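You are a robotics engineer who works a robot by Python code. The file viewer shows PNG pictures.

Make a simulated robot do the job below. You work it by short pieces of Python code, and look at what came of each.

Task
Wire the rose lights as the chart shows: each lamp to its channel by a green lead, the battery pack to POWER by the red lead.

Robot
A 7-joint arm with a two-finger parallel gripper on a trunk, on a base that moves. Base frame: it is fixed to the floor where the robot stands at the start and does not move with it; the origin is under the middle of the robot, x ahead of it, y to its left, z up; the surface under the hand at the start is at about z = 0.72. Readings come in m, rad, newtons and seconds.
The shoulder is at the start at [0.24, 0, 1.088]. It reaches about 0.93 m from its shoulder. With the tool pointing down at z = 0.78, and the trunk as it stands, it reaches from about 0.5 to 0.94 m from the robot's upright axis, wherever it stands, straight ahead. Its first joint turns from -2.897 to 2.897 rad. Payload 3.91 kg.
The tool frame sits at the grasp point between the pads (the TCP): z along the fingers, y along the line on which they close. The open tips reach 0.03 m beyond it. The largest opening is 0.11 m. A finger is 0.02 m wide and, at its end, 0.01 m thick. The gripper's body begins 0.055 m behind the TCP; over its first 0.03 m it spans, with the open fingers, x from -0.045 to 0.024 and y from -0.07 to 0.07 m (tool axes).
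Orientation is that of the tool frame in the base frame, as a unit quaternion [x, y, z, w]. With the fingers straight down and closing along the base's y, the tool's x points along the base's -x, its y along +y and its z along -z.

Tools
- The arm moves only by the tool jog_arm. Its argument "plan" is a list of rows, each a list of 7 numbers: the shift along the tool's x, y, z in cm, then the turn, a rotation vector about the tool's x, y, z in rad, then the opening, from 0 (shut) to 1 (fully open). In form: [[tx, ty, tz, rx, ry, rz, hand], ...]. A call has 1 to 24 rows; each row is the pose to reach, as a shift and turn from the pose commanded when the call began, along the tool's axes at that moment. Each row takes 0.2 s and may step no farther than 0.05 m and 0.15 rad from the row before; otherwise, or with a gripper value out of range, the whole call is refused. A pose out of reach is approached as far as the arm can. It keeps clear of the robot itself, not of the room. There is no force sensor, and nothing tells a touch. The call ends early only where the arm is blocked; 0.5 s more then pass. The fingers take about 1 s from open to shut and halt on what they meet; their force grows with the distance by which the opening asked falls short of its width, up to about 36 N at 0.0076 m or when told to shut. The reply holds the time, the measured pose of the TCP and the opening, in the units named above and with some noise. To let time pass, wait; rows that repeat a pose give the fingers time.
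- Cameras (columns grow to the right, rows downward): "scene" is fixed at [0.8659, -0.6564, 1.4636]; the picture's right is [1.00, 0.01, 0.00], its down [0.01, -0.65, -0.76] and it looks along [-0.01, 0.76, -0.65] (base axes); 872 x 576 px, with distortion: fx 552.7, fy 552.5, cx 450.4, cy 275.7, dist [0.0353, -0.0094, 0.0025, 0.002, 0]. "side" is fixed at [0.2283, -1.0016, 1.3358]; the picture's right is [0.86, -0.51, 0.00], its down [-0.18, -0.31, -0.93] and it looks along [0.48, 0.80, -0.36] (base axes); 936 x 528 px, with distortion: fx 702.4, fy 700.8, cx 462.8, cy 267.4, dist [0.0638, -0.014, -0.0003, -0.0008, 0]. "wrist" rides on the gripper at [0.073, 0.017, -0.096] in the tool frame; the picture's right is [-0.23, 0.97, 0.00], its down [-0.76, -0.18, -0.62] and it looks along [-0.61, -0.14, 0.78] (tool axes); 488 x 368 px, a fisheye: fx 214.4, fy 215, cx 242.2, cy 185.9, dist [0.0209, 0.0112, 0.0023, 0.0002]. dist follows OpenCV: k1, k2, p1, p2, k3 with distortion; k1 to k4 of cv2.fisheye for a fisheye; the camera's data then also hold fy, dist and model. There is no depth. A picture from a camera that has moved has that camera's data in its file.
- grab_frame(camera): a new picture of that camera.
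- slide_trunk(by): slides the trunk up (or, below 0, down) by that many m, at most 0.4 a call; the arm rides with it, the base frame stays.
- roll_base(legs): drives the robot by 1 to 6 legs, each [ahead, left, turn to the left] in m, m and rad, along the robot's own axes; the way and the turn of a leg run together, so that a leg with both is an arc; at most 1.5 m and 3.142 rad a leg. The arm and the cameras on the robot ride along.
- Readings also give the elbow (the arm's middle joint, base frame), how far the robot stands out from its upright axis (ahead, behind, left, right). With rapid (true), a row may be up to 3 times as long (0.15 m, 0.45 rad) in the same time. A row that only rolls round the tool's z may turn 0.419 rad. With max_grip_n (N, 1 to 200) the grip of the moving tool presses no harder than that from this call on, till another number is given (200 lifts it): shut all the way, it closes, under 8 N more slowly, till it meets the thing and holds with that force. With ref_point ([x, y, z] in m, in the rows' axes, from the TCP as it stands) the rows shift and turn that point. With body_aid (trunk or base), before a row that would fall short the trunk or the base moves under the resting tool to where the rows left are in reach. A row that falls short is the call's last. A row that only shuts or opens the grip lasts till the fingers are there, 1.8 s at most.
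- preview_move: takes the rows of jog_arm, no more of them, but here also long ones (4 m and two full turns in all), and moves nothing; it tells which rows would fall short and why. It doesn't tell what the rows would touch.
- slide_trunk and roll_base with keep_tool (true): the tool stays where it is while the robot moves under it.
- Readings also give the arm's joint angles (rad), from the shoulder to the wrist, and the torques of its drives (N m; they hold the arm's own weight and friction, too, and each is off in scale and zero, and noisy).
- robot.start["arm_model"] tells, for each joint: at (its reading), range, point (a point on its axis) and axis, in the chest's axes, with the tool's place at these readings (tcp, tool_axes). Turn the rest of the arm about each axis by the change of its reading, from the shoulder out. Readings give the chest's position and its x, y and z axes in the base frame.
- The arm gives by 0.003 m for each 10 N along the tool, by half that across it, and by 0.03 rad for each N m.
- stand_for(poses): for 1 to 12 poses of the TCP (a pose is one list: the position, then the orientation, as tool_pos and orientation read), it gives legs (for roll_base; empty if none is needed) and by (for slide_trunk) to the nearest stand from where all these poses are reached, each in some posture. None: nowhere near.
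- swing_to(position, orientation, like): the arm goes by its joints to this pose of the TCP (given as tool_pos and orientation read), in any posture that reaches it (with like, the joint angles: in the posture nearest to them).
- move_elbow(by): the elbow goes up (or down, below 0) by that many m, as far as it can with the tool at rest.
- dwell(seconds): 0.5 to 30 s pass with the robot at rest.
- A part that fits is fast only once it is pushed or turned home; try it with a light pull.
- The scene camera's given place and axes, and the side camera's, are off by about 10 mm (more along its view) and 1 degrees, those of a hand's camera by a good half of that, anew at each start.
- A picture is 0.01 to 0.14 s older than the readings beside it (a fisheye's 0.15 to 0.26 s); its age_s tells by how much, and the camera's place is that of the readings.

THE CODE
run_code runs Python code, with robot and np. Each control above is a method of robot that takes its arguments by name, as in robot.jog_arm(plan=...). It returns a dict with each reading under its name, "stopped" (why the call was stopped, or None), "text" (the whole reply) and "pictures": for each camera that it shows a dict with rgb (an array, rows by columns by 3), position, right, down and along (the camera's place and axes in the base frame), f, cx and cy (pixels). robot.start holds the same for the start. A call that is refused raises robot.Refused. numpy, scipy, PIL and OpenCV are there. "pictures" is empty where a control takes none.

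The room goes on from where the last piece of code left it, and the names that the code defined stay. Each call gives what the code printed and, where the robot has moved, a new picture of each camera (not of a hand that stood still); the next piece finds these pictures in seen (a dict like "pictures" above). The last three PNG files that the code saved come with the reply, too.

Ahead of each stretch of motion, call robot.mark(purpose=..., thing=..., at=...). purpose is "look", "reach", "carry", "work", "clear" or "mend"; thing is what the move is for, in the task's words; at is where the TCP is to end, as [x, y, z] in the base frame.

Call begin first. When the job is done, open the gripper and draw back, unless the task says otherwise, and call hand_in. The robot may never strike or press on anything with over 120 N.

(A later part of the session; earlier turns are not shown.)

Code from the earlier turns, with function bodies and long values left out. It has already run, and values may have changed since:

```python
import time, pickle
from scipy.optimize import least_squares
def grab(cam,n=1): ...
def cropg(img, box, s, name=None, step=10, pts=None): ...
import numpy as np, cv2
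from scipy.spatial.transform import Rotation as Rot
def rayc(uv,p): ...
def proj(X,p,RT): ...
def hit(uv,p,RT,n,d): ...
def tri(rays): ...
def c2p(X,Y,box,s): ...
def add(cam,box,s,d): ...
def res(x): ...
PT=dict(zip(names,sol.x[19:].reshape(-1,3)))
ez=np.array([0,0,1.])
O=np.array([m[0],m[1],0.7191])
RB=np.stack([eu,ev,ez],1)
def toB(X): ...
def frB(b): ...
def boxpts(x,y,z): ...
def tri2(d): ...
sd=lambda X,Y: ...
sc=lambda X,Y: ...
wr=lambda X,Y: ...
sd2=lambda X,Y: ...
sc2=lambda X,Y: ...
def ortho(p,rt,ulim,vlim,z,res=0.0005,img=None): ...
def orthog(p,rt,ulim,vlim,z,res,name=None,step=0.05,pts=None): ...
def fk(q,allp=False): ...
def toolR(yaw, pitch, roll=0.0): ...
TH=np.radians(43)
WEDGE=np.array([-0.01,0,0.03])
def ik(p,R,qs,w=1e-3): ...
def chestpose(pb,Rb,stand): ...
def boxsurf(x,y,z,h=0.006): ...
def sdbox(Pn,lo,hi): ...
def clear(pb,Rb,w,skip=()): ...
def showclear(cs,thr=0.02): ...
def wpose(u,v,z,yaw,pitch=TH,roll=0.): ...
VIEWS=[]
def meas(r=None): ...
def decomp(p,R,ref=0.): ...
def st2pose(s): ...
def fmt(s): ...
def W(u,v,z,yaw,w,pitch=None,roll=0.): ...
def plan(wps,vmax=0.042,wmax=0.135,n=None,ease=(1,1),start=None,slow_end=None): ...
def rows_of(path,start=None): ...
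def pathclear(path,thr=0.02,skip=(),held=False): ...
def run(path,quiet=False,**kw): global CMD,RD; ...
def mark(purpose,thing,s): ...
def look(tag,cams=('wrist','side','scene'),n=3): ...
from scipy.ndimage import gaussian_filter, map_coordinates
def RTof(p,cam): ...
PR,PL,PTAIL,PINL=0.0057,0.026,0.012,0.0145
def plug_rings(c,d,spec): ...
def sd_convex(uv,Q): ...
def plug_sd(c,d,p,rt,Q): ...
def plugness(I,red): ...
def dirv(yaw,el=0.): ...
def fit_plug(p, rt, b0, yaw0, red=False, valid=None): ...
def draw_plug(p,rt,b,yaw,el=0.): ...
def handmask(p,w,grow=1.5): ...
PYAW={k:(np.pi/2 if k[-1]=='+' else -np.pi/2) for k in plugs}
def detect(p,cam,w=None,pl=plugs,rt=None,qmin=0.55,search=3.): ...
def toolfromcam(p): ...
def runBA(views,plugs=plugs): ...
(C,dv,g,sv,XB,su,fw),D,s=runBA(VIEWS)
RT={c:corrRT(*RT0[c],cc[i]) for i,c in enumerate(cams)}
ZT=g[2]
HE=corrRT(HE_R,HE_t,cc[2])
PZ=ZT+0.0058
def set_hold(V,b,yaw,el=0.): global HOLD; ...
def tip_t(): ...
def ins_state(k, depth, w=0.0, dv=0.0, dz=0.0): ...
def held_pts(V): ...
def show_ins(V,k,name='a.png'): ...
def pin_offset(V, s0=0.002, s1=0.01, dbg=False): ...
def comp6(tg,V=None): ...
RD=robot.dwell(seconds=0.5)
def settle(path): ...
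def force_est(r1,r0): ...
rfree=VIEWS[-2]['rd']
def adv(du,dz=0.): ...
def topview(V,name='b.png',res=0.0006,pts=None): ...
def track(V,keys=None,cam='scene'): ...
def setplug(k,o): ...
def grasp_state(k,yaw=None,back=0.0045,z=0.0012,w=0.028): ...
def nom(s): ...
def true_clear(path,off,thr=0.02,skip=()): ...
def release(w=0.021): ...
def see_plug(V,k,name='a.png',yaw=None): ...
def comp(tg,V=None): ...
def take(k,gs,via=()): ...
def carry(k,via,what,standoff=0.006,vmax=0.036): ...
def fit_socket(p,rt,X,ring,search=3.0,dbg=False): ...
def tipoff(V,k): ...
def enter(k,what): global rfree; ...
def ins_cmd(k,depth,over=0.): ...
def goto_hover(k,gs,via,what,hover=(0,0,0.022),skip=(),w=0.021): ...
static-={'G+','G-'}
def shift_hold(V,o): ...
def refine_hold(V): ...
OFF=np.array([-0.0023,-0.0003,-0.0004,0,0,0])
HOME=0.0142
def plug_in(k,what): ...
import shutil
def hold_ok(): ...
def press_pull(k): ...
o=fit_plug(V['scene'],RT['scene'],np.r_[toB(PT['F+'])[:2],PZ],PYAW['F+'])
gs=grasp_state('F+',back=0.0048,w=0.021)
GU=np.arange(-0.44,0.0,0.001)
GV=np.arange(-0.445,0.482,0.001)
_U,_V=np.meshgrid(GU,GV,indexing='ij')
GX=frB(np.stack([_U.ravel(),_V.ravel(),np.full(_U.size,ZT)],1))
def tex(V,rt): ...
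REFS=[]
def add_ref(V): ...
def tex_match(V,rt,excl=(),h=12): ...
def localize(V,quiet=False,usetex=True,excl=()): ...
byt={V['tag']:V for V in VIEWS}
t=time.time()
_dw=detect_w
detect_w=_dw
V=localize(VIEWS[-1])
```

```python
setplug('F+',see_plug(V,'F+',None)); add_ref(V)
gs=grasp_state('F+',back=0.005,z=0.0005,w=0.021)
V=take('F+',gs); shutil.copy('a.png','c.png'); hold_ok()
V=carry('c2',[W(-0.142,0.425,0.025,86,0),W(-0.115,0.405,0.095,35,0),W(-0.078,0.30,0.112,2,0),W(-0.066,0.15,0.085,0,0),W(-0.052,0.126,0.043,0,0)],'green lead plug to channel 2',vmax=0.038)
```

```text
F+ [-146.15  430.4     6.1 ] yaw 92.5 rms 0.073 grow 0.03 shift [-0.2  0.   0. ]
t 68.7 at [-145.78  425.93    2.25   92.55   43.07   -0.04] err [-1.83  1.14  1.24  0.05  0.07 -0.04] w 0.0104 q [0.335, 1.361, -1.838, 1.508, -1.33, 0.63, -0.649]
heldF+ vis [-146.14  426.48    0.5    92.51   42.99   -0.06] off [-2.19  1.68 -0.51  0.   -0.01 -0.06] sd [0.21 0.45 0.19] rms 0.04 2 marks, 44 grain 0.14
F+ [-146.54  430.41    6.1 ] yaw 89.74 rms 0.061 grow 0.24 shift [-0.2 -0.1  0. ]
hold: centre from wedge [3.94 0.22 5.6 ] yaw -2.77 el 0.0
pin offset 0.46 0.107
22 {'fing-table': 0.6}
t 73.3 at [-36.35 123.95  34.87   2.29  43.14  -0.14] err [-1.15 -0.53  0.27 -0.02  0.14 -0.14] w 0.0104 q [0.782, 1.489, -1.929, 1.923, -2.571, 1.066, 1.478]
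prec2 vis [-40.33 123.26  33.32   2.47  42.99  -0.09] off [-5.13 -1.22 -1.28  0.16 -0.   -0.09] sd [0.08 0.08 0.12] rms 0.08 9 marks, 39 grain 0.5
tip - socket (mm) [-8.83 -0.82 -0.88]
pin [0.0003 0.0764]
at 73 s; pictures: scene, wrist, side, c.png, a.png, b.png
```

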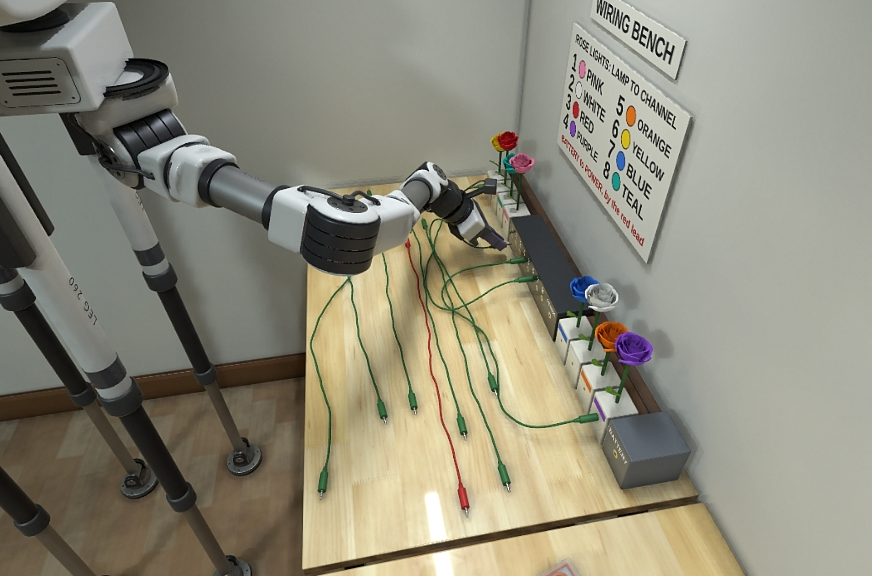

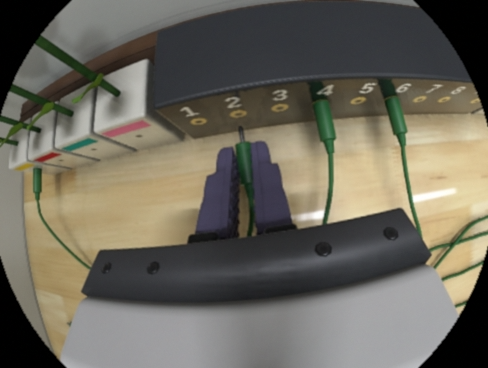

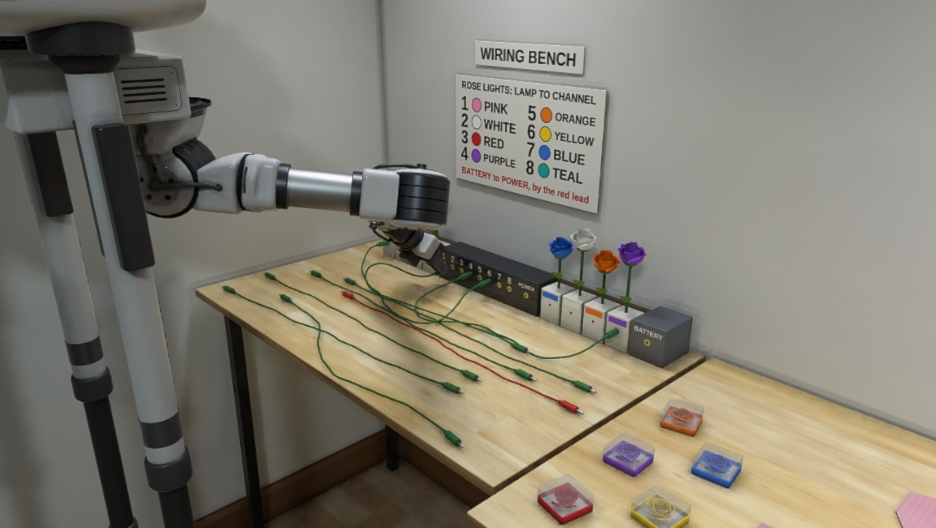

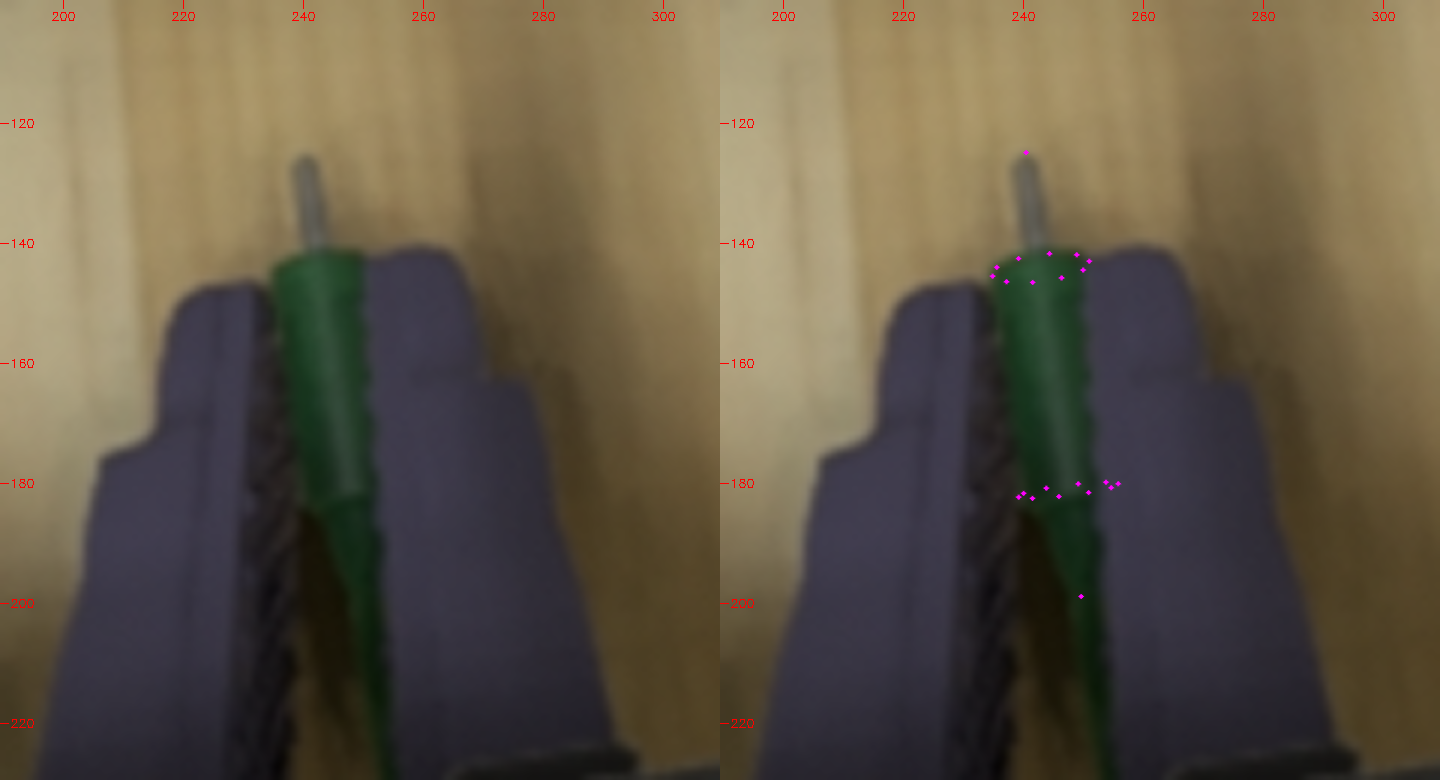

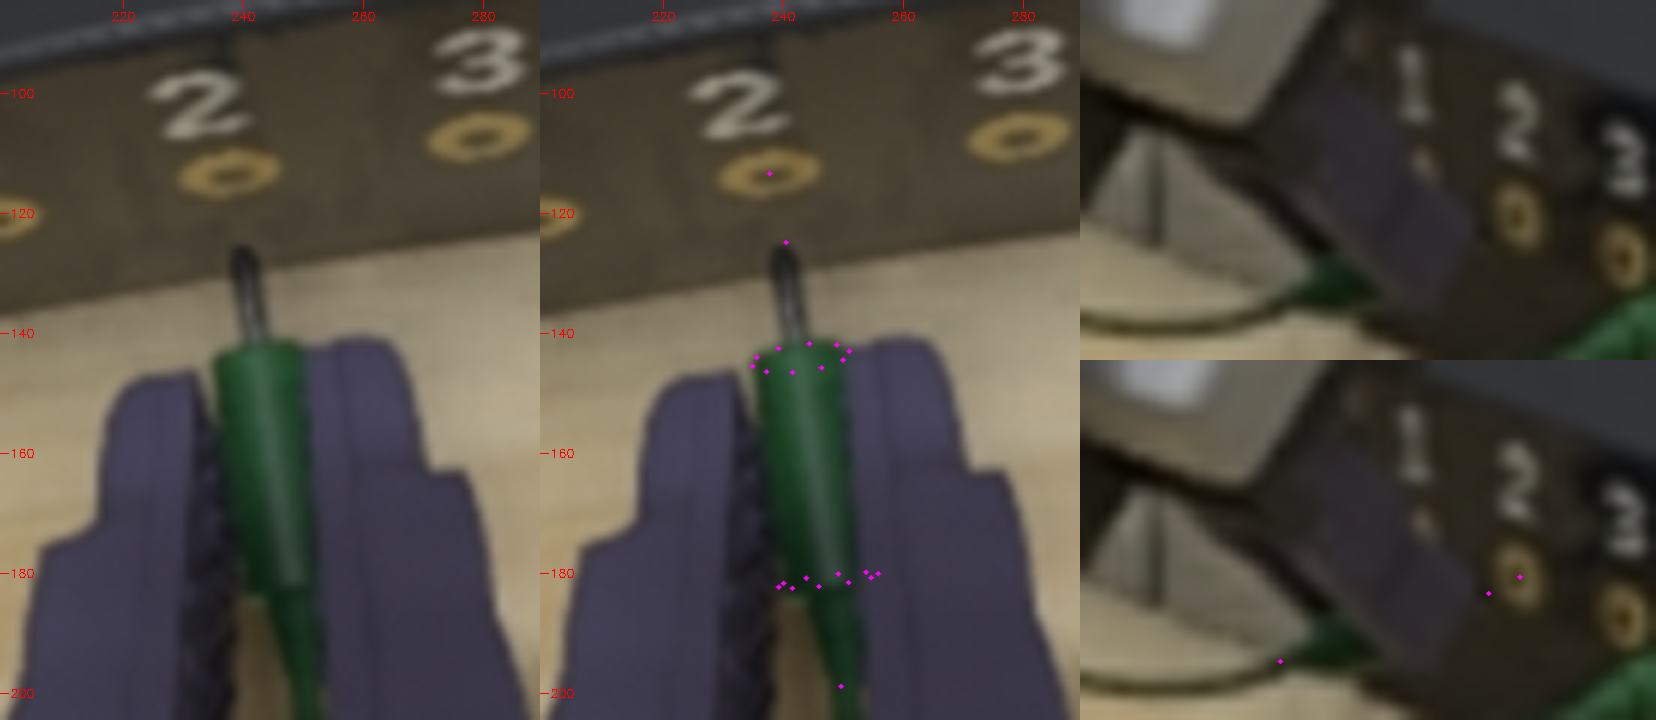

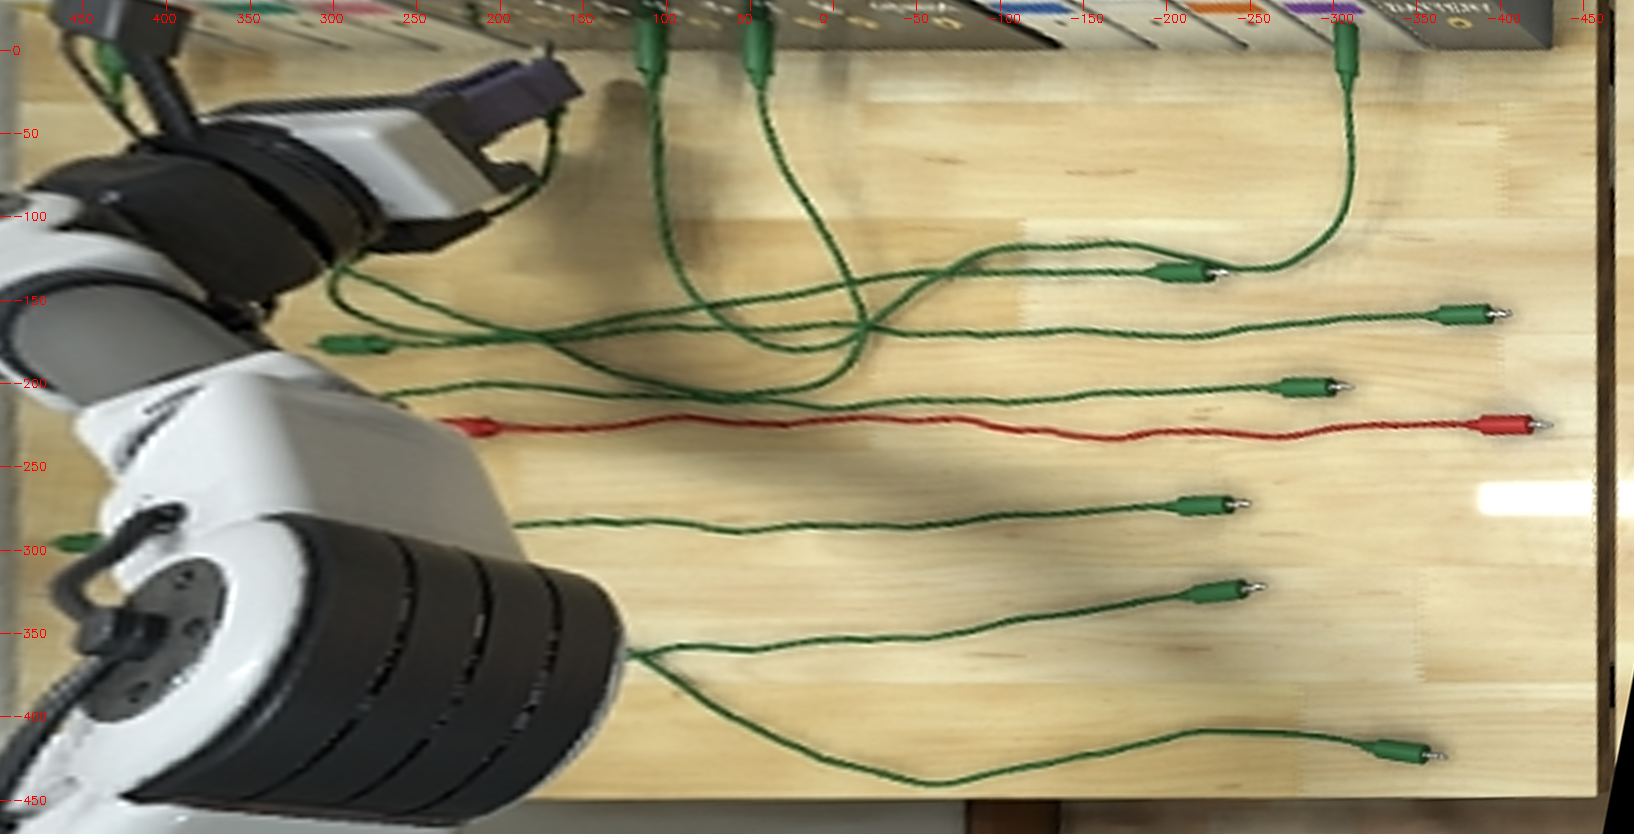

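```python
def refine_hold(V,wt=0.6):
    o,q=pin_offset(V); R0=toolR(0,TH)
    c=R0@HOLD['c']; d=R0@HOLD['d']; mid=c+d*(PL/2+0.006)
    if q>0.02 and abs(o)<0.0012: mid[1]+=wt*o
    y=0.35*np.arctan2(d[1],d[0])+0.65*np.radians(-0.4); h=np.hypot(d[0],d[1]); d=np.array([h*np.cos(y),h*np.sin(y),d[2]])
    HOLD['c']=R0.T@(mid-d*(PL/2+0.006)); HOLD['d']=R0.T@d
    print('pin offset',round(o*1e3,2),round(q,3),'pin mid lateral',round((mid-R0@WEDGE)[1]*1e3,2),'yaw',np.degrees(y).round(2))
refine_hold(V,0.8)
V=plug_in('c2','green lead plug into channel 2'); o=track(V,['F-','E-','D-'])
cropg(V['side']['rgb'],(450,300,630,400),8,'c.png')
```

```text
pin offset 0.33 0.076 pin mid lateral -0.18 yaw -1.07
t 75.0 at [-22.24 123.61  36.02   0.74  42.93  -0.25] err [-1.38 -2.02  0.54 -0.17 -0.07 -0.34] w 0.0104 q [0.752, 1.484, -1.911, 1.868, -2.548, 1.075, 1.471]
inc2 vis [-24.29 124.3   34.51   0.83  42.77  -0.24] off [-3.42 -1.33 -0.98 -0.08 -0.23 -0.33] sd [0.09 0.12 0.12] rms 0.16 8 marks, 32 grain 0.57
tip - socket (mm) [ 7.23 -0.22  0.18]
force [2.9 1.6 0.1]
press force [20.5  6.8 -5.3]
home depth [14.19  0.12 -0.08]
pull force [-0.1  2.1  3.3]
tip - socket (mm) [14.12  0.12  0.06]
moved under pull -0.08 off [ 1.98  0.26 -0.42 -0.32 -0.39 -0.31]
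F- moved [-18.1  18.5] yaw -84.8 rms 0.304
at 77 s; pictures: scene, wrist, side, a.png, b.png, c.png
```

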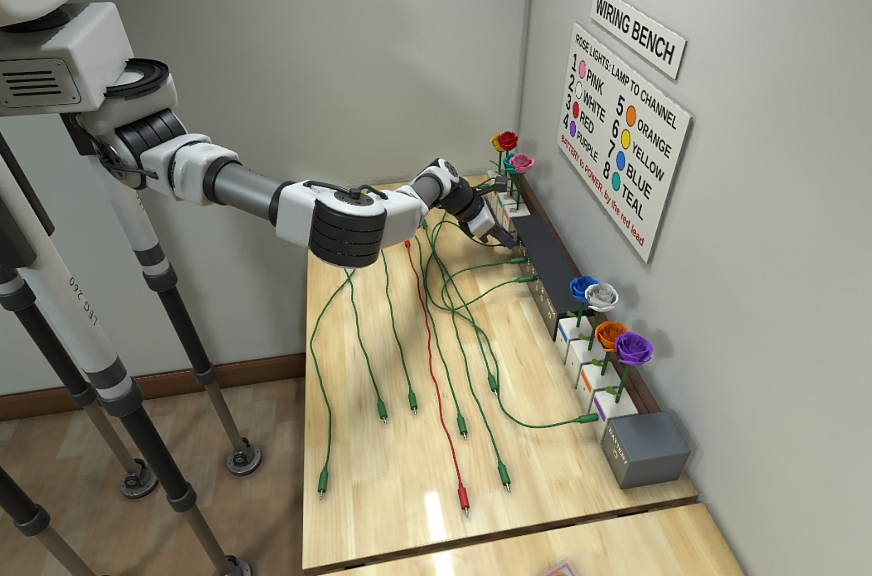

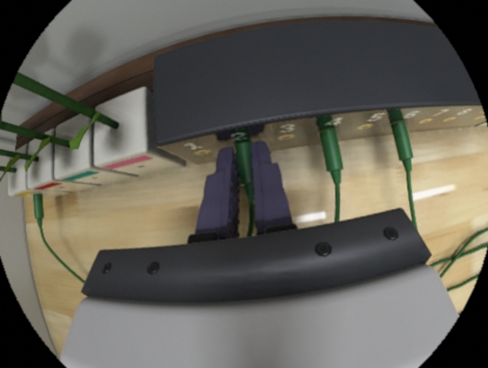

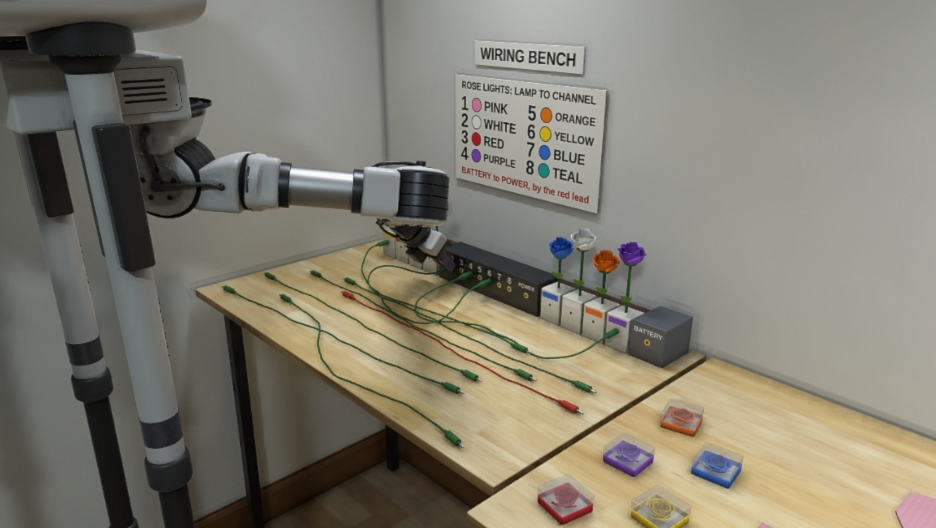

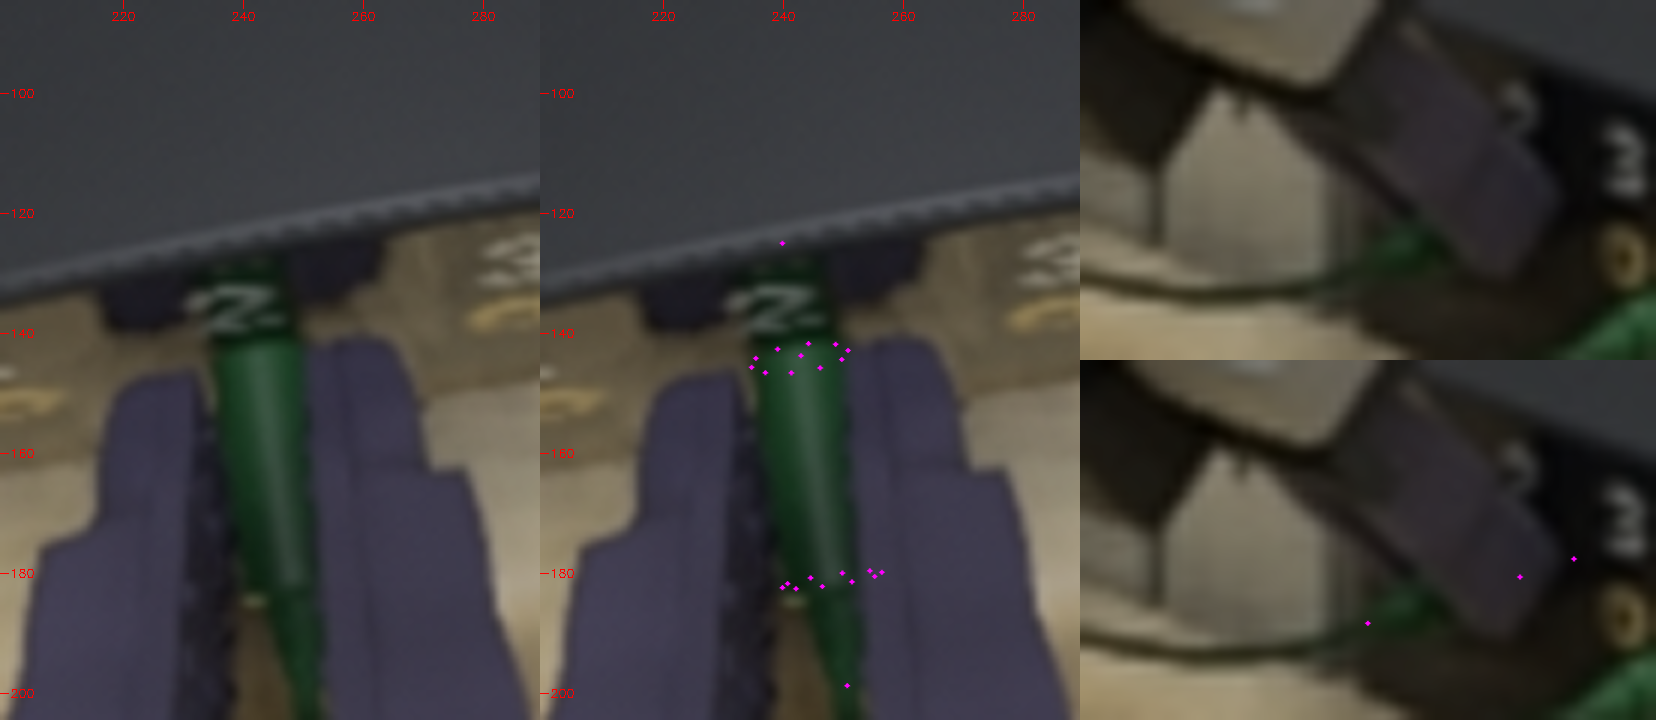

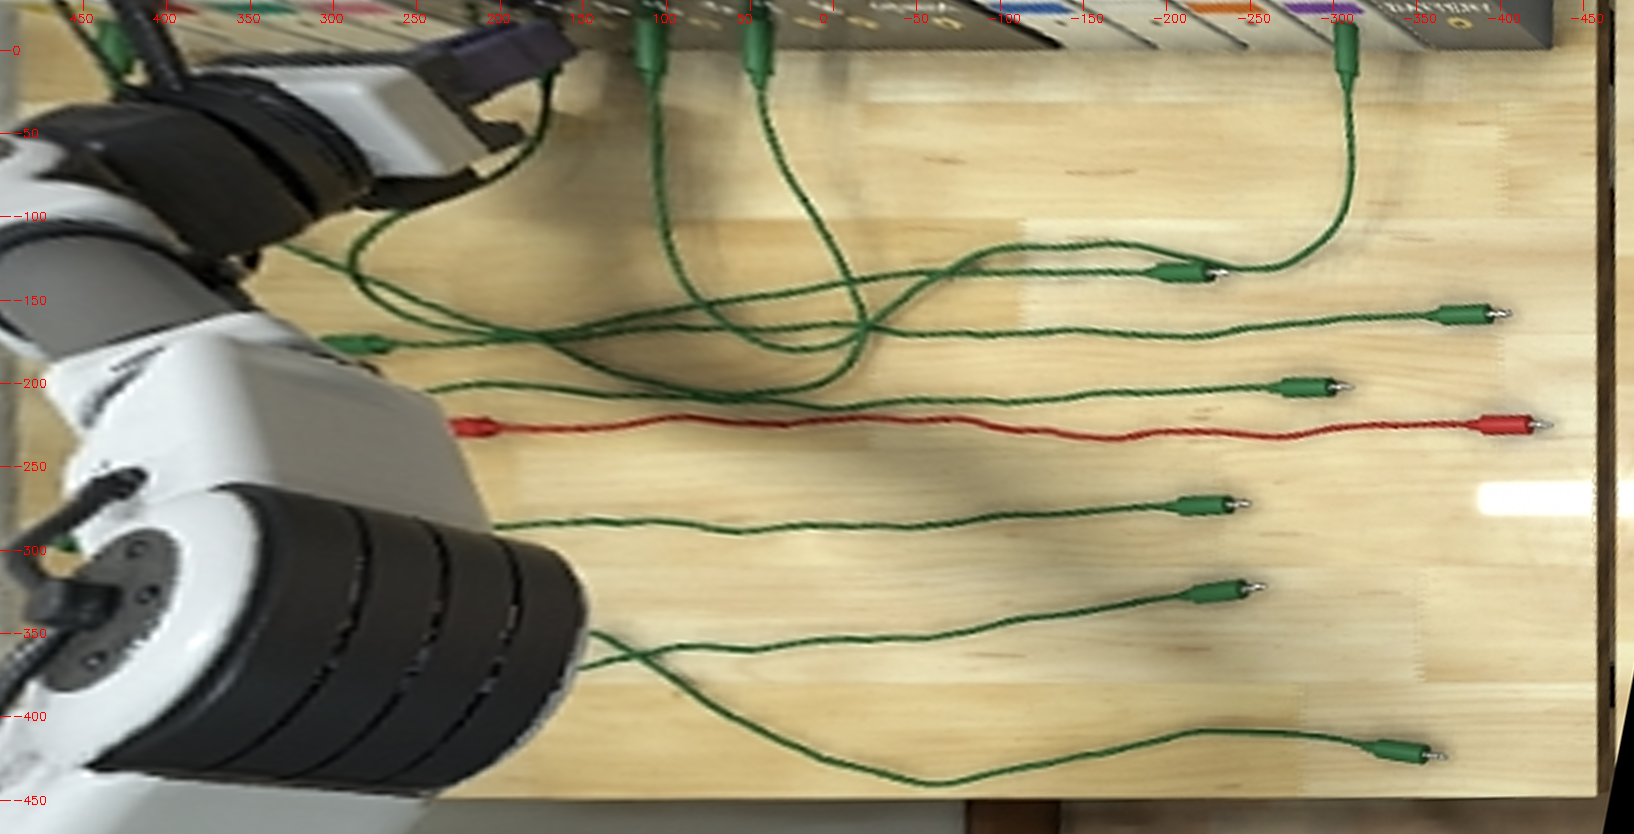

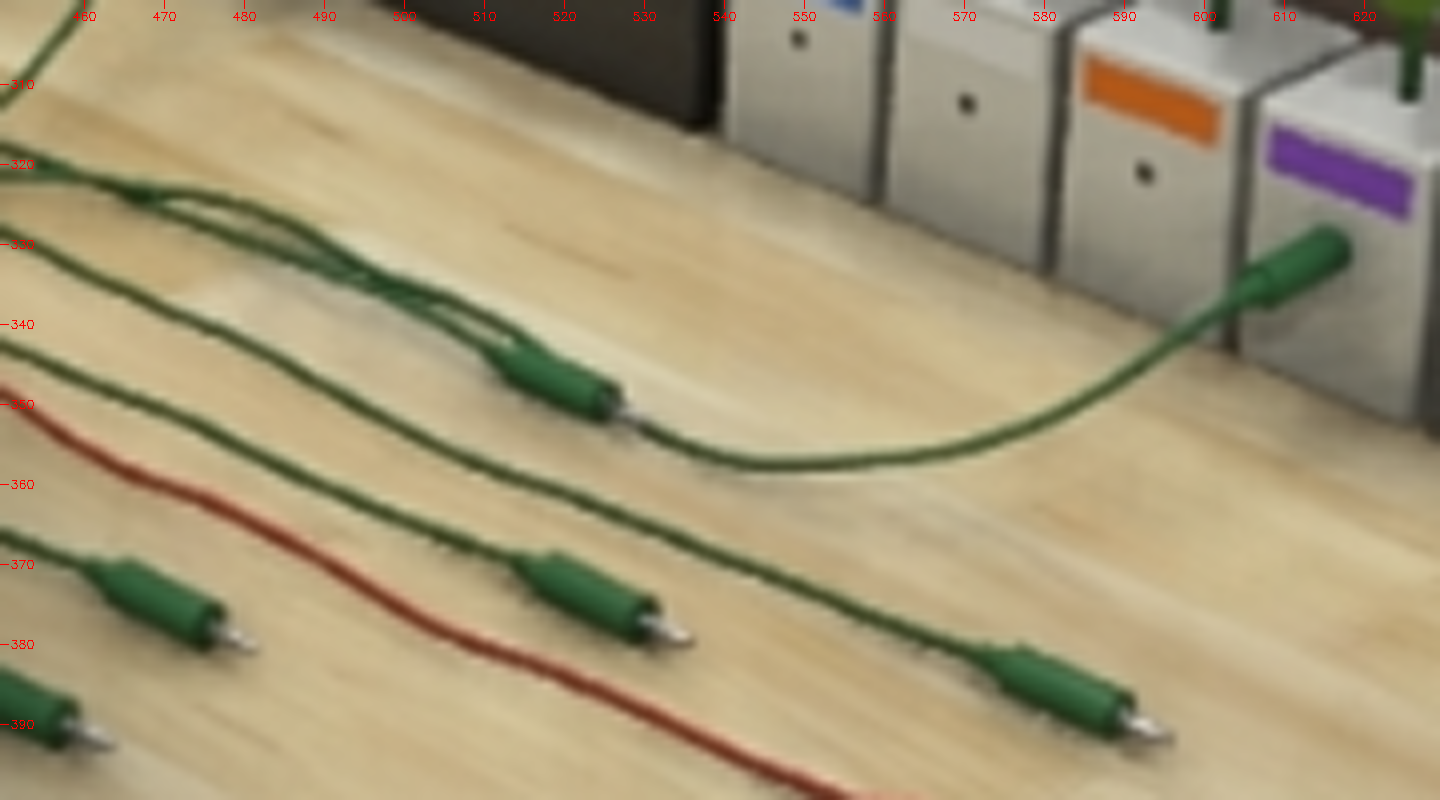

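```python
d1=tipoff(VIEWS[-1],'c2')[0]
run([adv(-0.0016,0.0005),adv(-0.0023,0.0007),adv(-0.0024,0.0007)],quiet=True); print('pull force',force_est(RD,rfree))
V=localize(look('pullc2b',n=3)); print('moved under pull',round((tipoff(V,'c2')[0]-d1)*1e3,2),tipoff(V,'c2')*1e3)
def press_pull(k):
    V=VIEWS[-1]
    HOLD['off'][0]=np.clip(0.5*(HOLD['off'][0]+V['off'][0]+0.001),-0.0032,-0.002)
    path=[ins_cmd(k,0.0085),ins_cmd(k,0.012),ins_cmd(k,HOME,0.0005),ins_cmd(k,HOME,0.003),ins_cmd(k,HOME,0.0045),ins_cmd(k,HOME,0.0046)]
    run(path,quiet=True); f=force_est(RD,rfree); r1=RD; print('press force',f)
    V=localize(look('home'+k,cams=('wrist',),n=2),quiet=True); print('home depth',np.round(tipoff(V,k)*1e3,2),'off',fmt(V['off'])); d1=tipoff(V,k)[0]
    if d1<0.0132: V['side']=grab('side'); show_ins(V,k); raise RuntimeError('not home')
    run([ins_cmd(k,HOME,0.0012),ins_cmd(k,HOME,-0.0015),ins_cmd(k,HOME,-0.0022),ins_cmd(k,HOME,-0.0023)],quiet=True); print('pull force',force_est(RD,rfree))
    V=localize(look('pull'+k,n=3),quiet=True); show_ins(V,k); print('moved under pull',round((tipoff(V,k)[0]-d1)*1e3,2),'off',fmt(V['off']))
    topview(V); return V
o=fit_plug(V['scene'],RT['scene'],np.array([-0.1345,-0.2115,PZ]),-np.pi/2); print(o); setplug('F-',o)
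orthog(V['scene'],RT['scene'],(-0.22,-0.07),(-0.32,-0.08),0.002,0.0002,'a.png',step=0.01)
```

```text
pull force [-6.8  2.3  6. ]
pullc2b vis [-17.38 124.53  34.41   0.82  42.82  -0.23] off [-0.71 -1.1  -2.47 -0.1  -0.18 -0.32] sd [0.09 0.1  0.13] rms 0.23 8 marks, 29 grain 0.5
moved under pull 0.02 [14.1386  0.0036  0.1076]
(array([-0.133 , -0.2146,  0.0061]), np.float64(-1.5006108916463063), 0.252377052746283, np.float64(0.503737074076903))
at 78 s; pictures: scene, wrist, side, a.png
```

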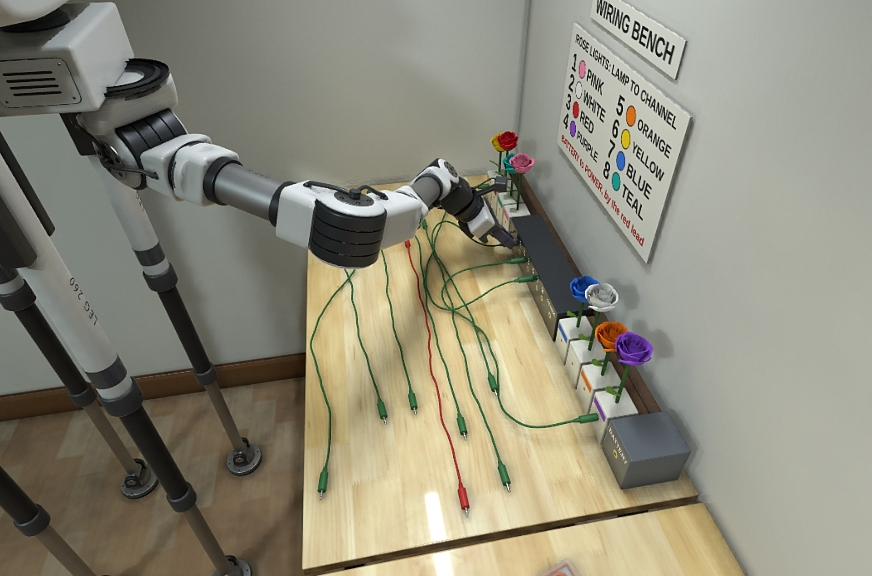

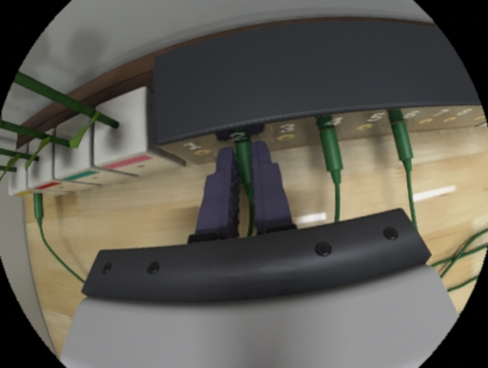

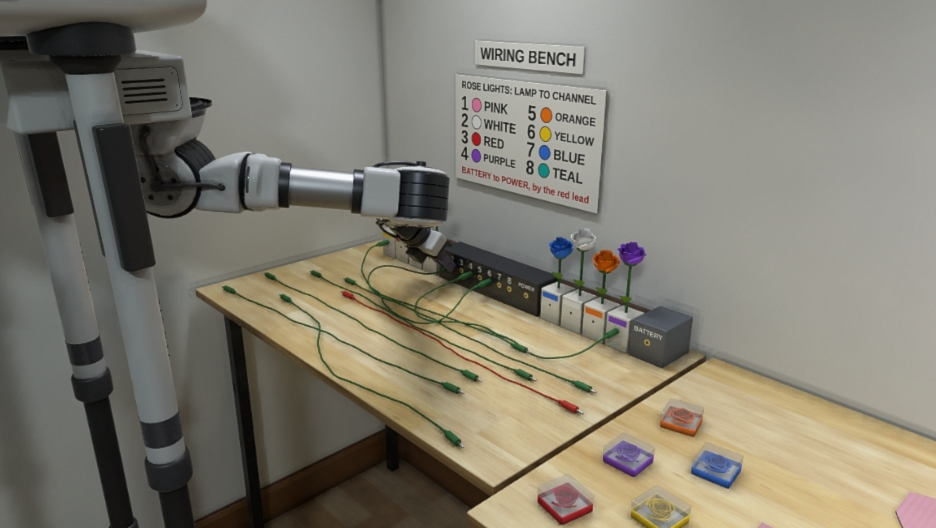

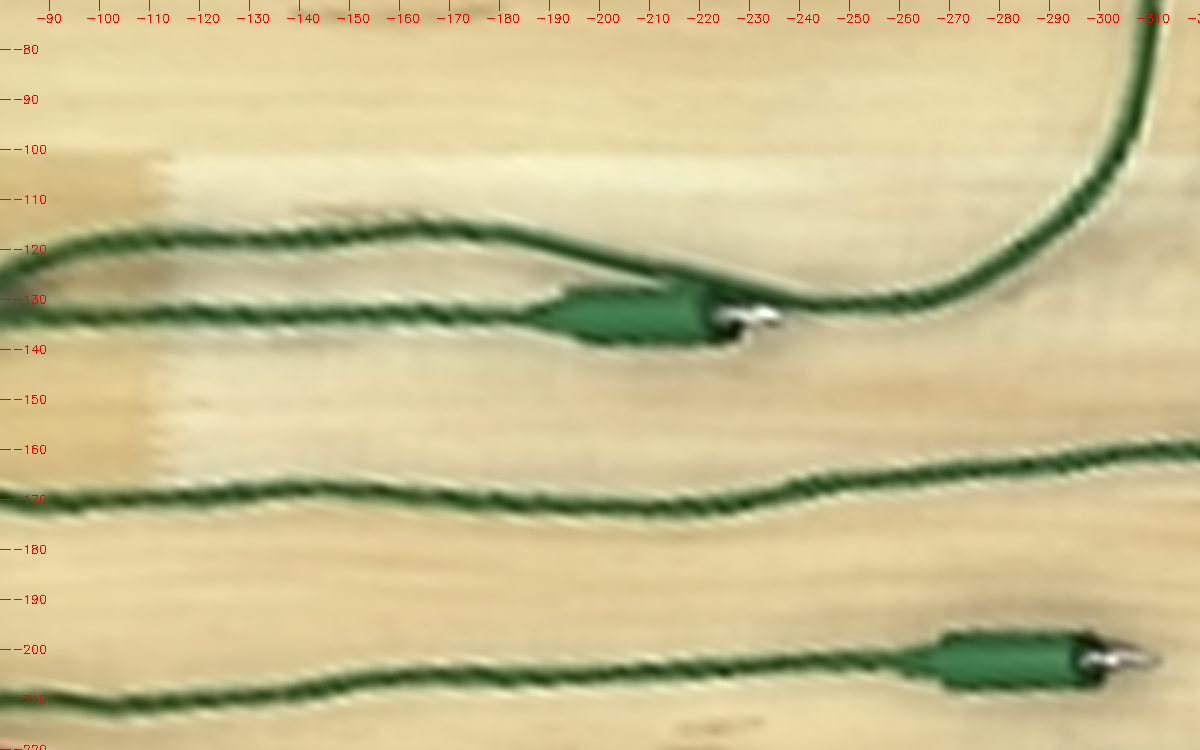

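```python
PT['F-']=frB([-0.1335,-0.2135,PZ]); PYAW['F-']=-np.pi/2
gs=W(-0.1395,-0.180,0.001,-90,0.020)
print(robot.preview_move(plan=rows_of([gs]))['text'])
V=goto_hover('F-',gs,[W(-0.085,0.08,0.095,-22,0.021),W(-0.132,-0.12,0.075,-80,0.02)],'third green lead, other plug',skip=('c2',),hover=(0,0,0.02))
orthog(V['wrist'],V['rt'],(-0.19,-0.08),(-0.29,-0.12),0.002,0.00013,'c.png',step=0.01)
```

```text
every row is in reach
18 {'fing-row': 4.0}
t 82.6 at [-136.86 -179.79   20.11  -89.93   42.86    0.17] err [ 0.34 -0.09 -1.29  0.07 -0.14  0.17] w 0.0211 q [0.951, 1.58, -2.018, 1.726, -2.138, 1.695, 2.45]
hoverF- vis [-138.03 -178.45   19.42  -90.17   42.95   -0.07] off [-0.83  1.25 -1.98 -0.17 -0.05 -0.07] sd [0.24 0.14 0.14] rms 0.26 7 marks, 46 grain 0.36
F- [-133.22 -213.67    6.1 ] yaw -87.21 rms 0.193 grow 0.39 shift [ 0.3 -0.2  0. ]
at 83 s; pictures: scene, wrist, side, a.png, b.png, c.png
```

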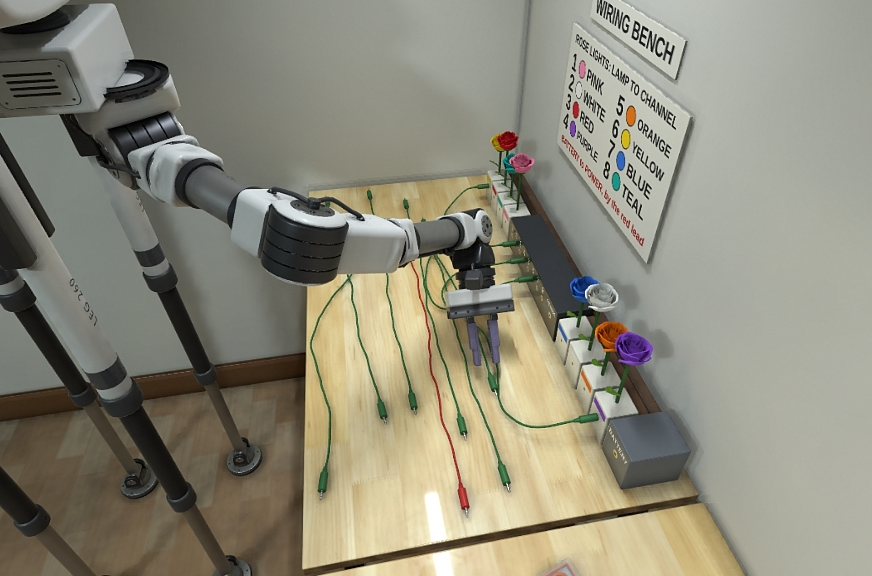

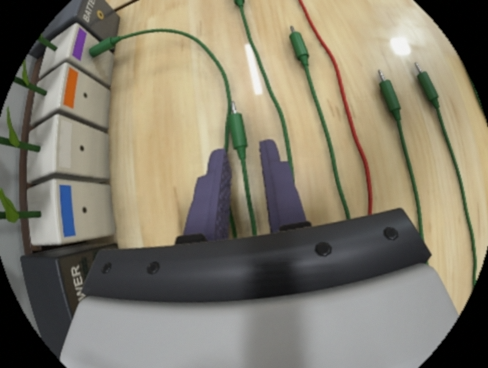

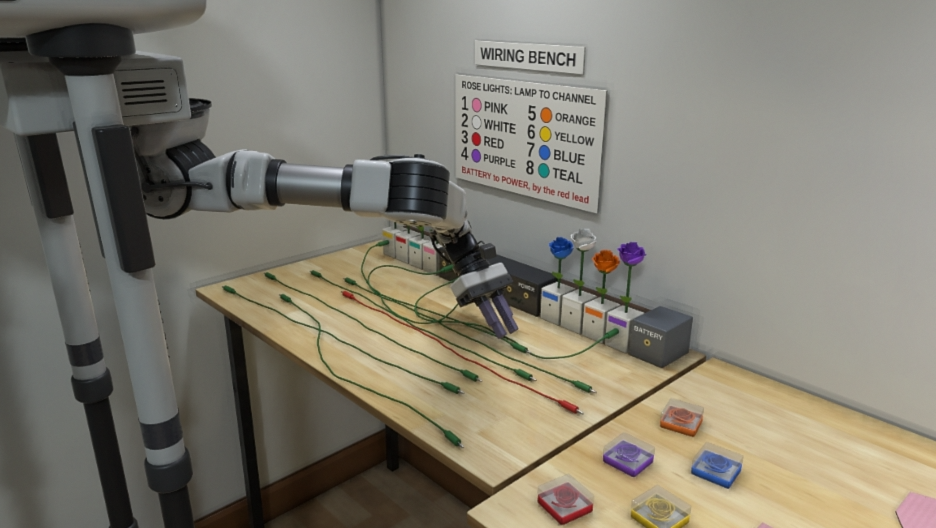

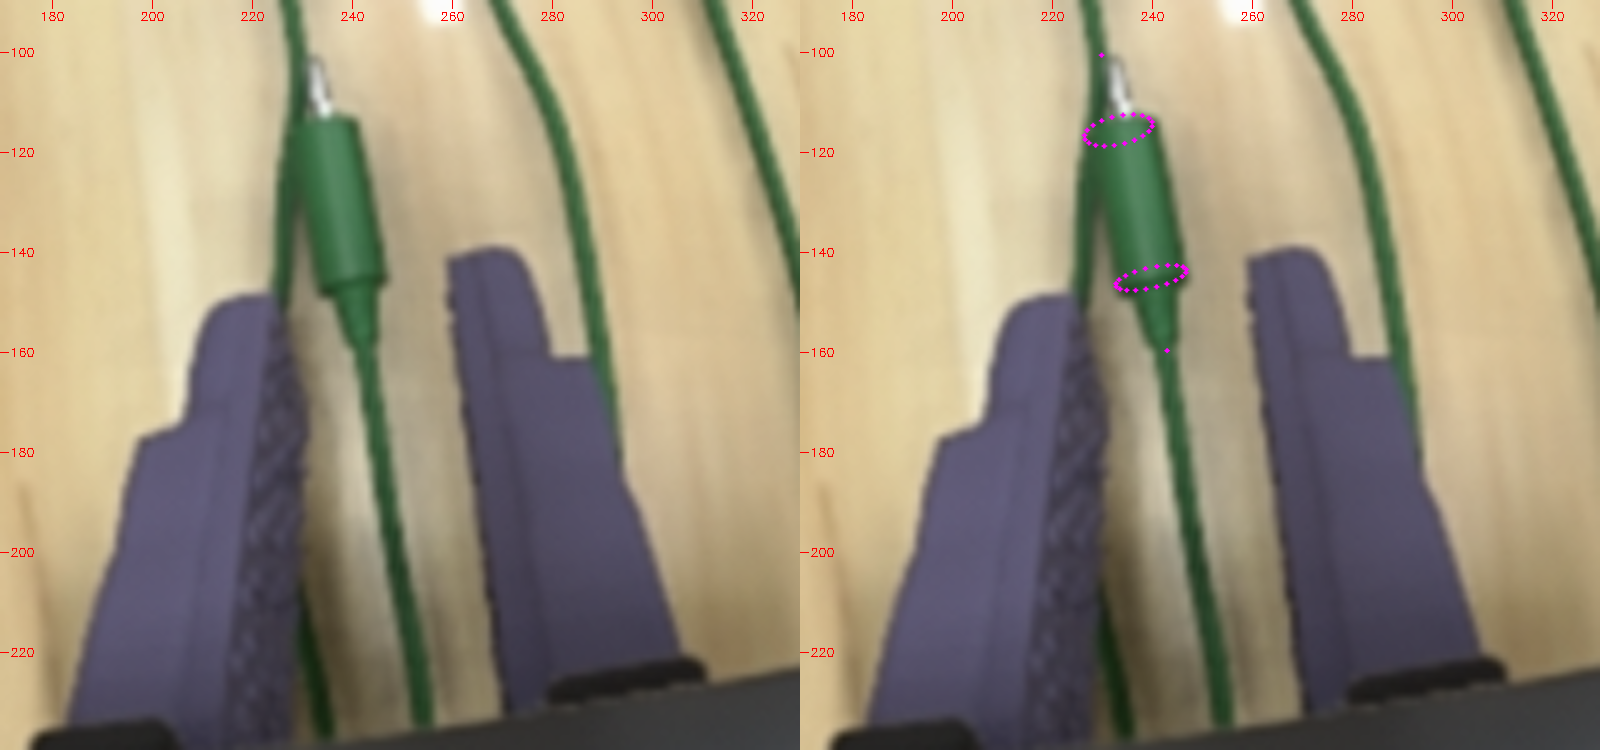

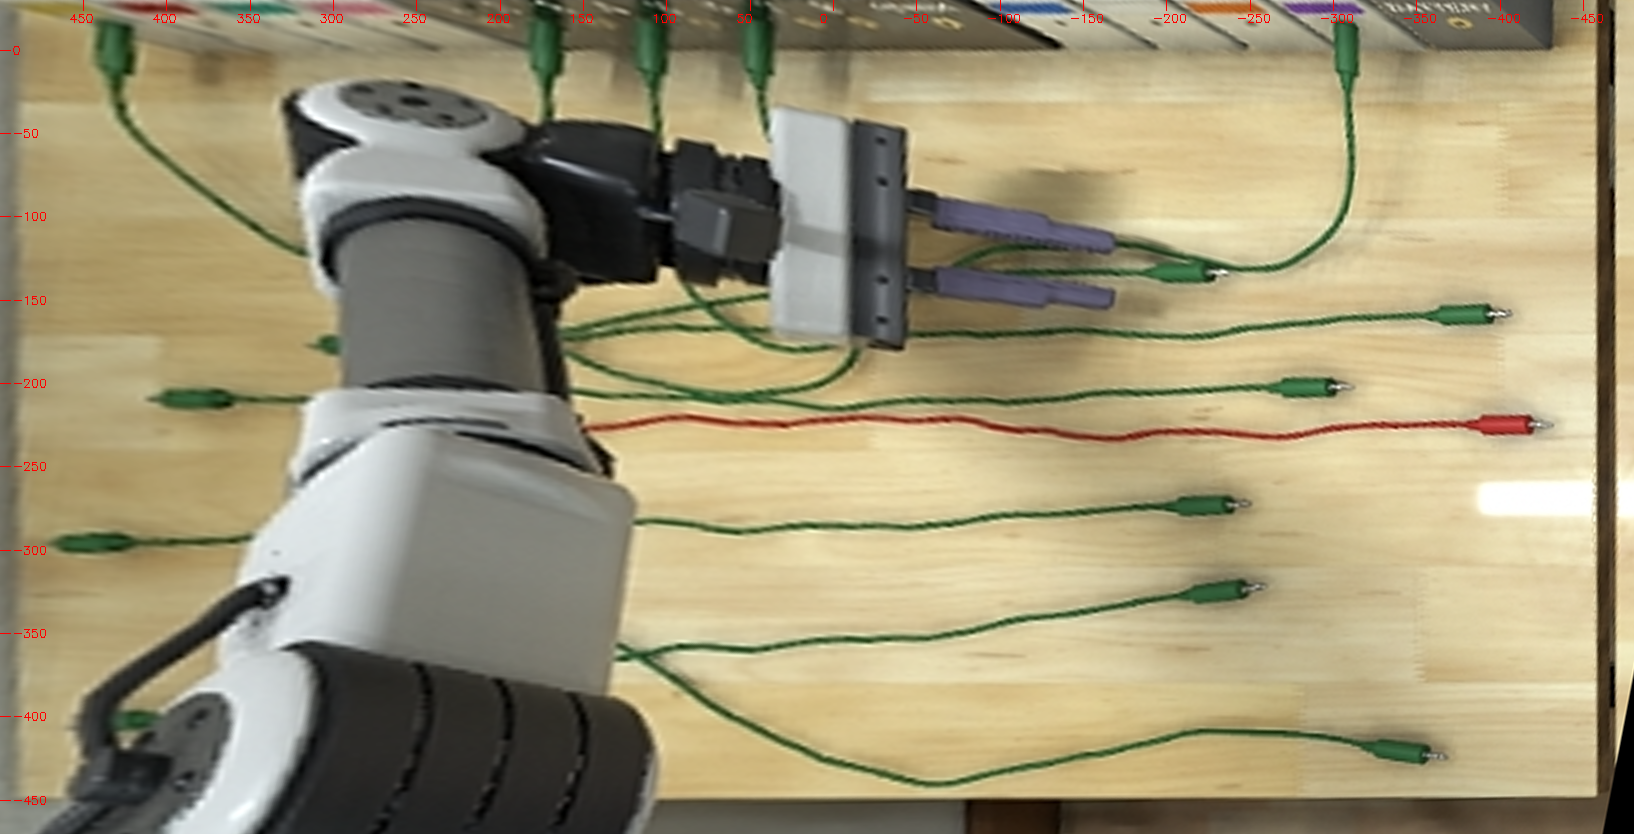

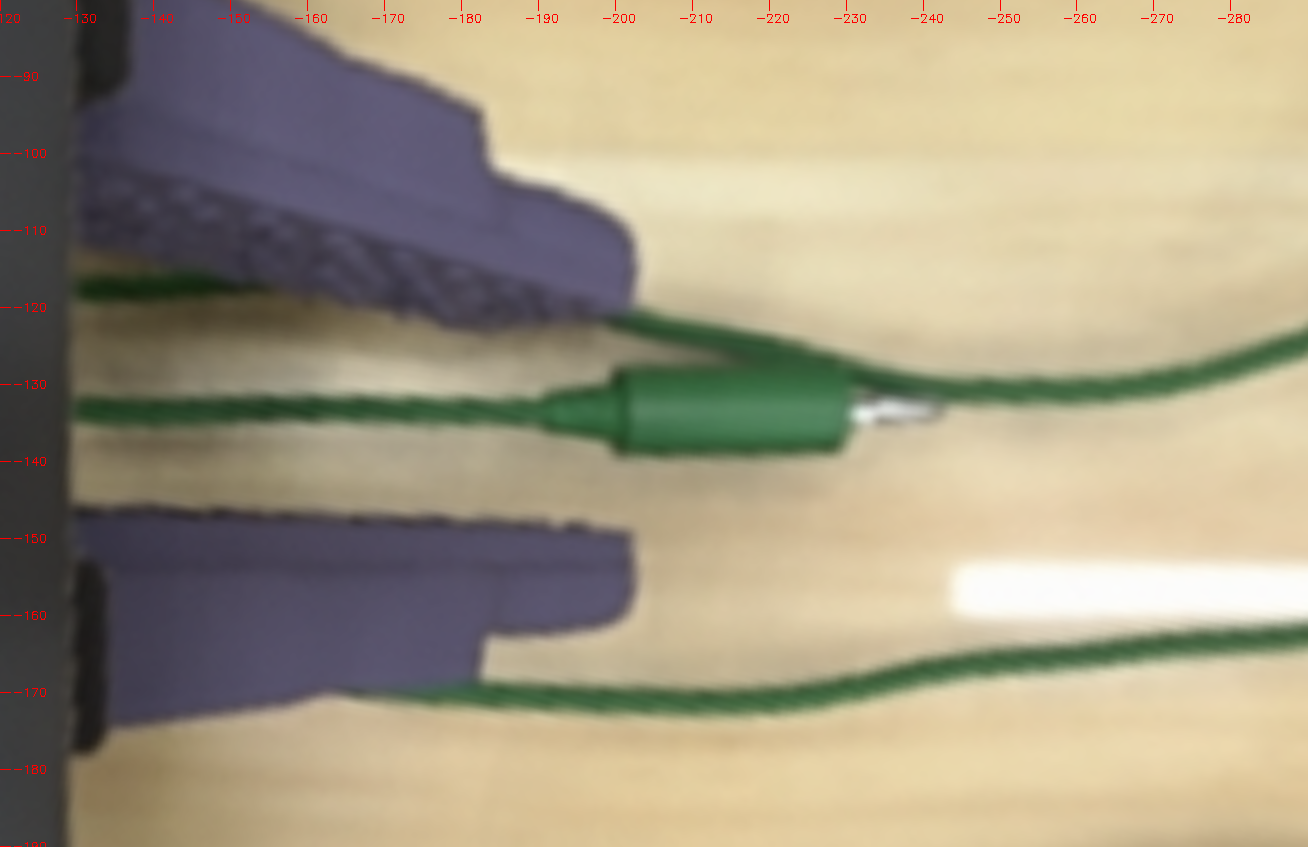

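```python
PT['F-']=frB([-0.1336,-0.2137,PZ]); PYAW['F-']=np.radians(-89.6); add_ref(V)
wl=[W(-0.1412,-0.176,0.008,-90,0.02),W(-0.1410,-0.176,0.0008,-90,0.02),W(-0.134,-0.180,0.0005,-90,0.02),W(-0.1308,-0.190,0.0005,-90,0.02),W(-0.1312,-0.203,0.0005,-90,0.02),W(-0.1326,-0.2088,0.0005,-90,0.02)]
path=settle(plan([comp(s) for s in wl],vmax=0.0075)); print(len(path))
run(path)
V=localize(look('slideF-',n=3)); o=see_plug(V,'F-')
orthog(V['wrist'],V['rt'],(-0.19,-0.08),(-0.29,-0.12),0.002,0.00013,'c.png',step=0.01)
```

```text
12
t 85.1 at [-131.78 -211.78    2.22  -89.96   42.93    0.08] err [-0.01 -1.73 -0.26  0.04 -0.07  0.08] w 0.0211 q [0.974, 1.564, -2.051, 1.663, -2.173, 1.628, 2.402]
slideF- vis [-133.02 -210.13    1.13  -90.07   42.98   -0.04] off [-1.25 -0.07 -1.35 -0.07 -0.02 -0.04] sd [0.16 0.11 0.1 ] rms 0.28 7 marks, 38 grain 0.39
F- [-128.6  -213.11    6.1 ] yaw -89.57 rms 0.076 grow 0.2 shift [5.  0.6 0. ]
at 85 s; pictures: scene, wrist, side, a.png, c.png
```

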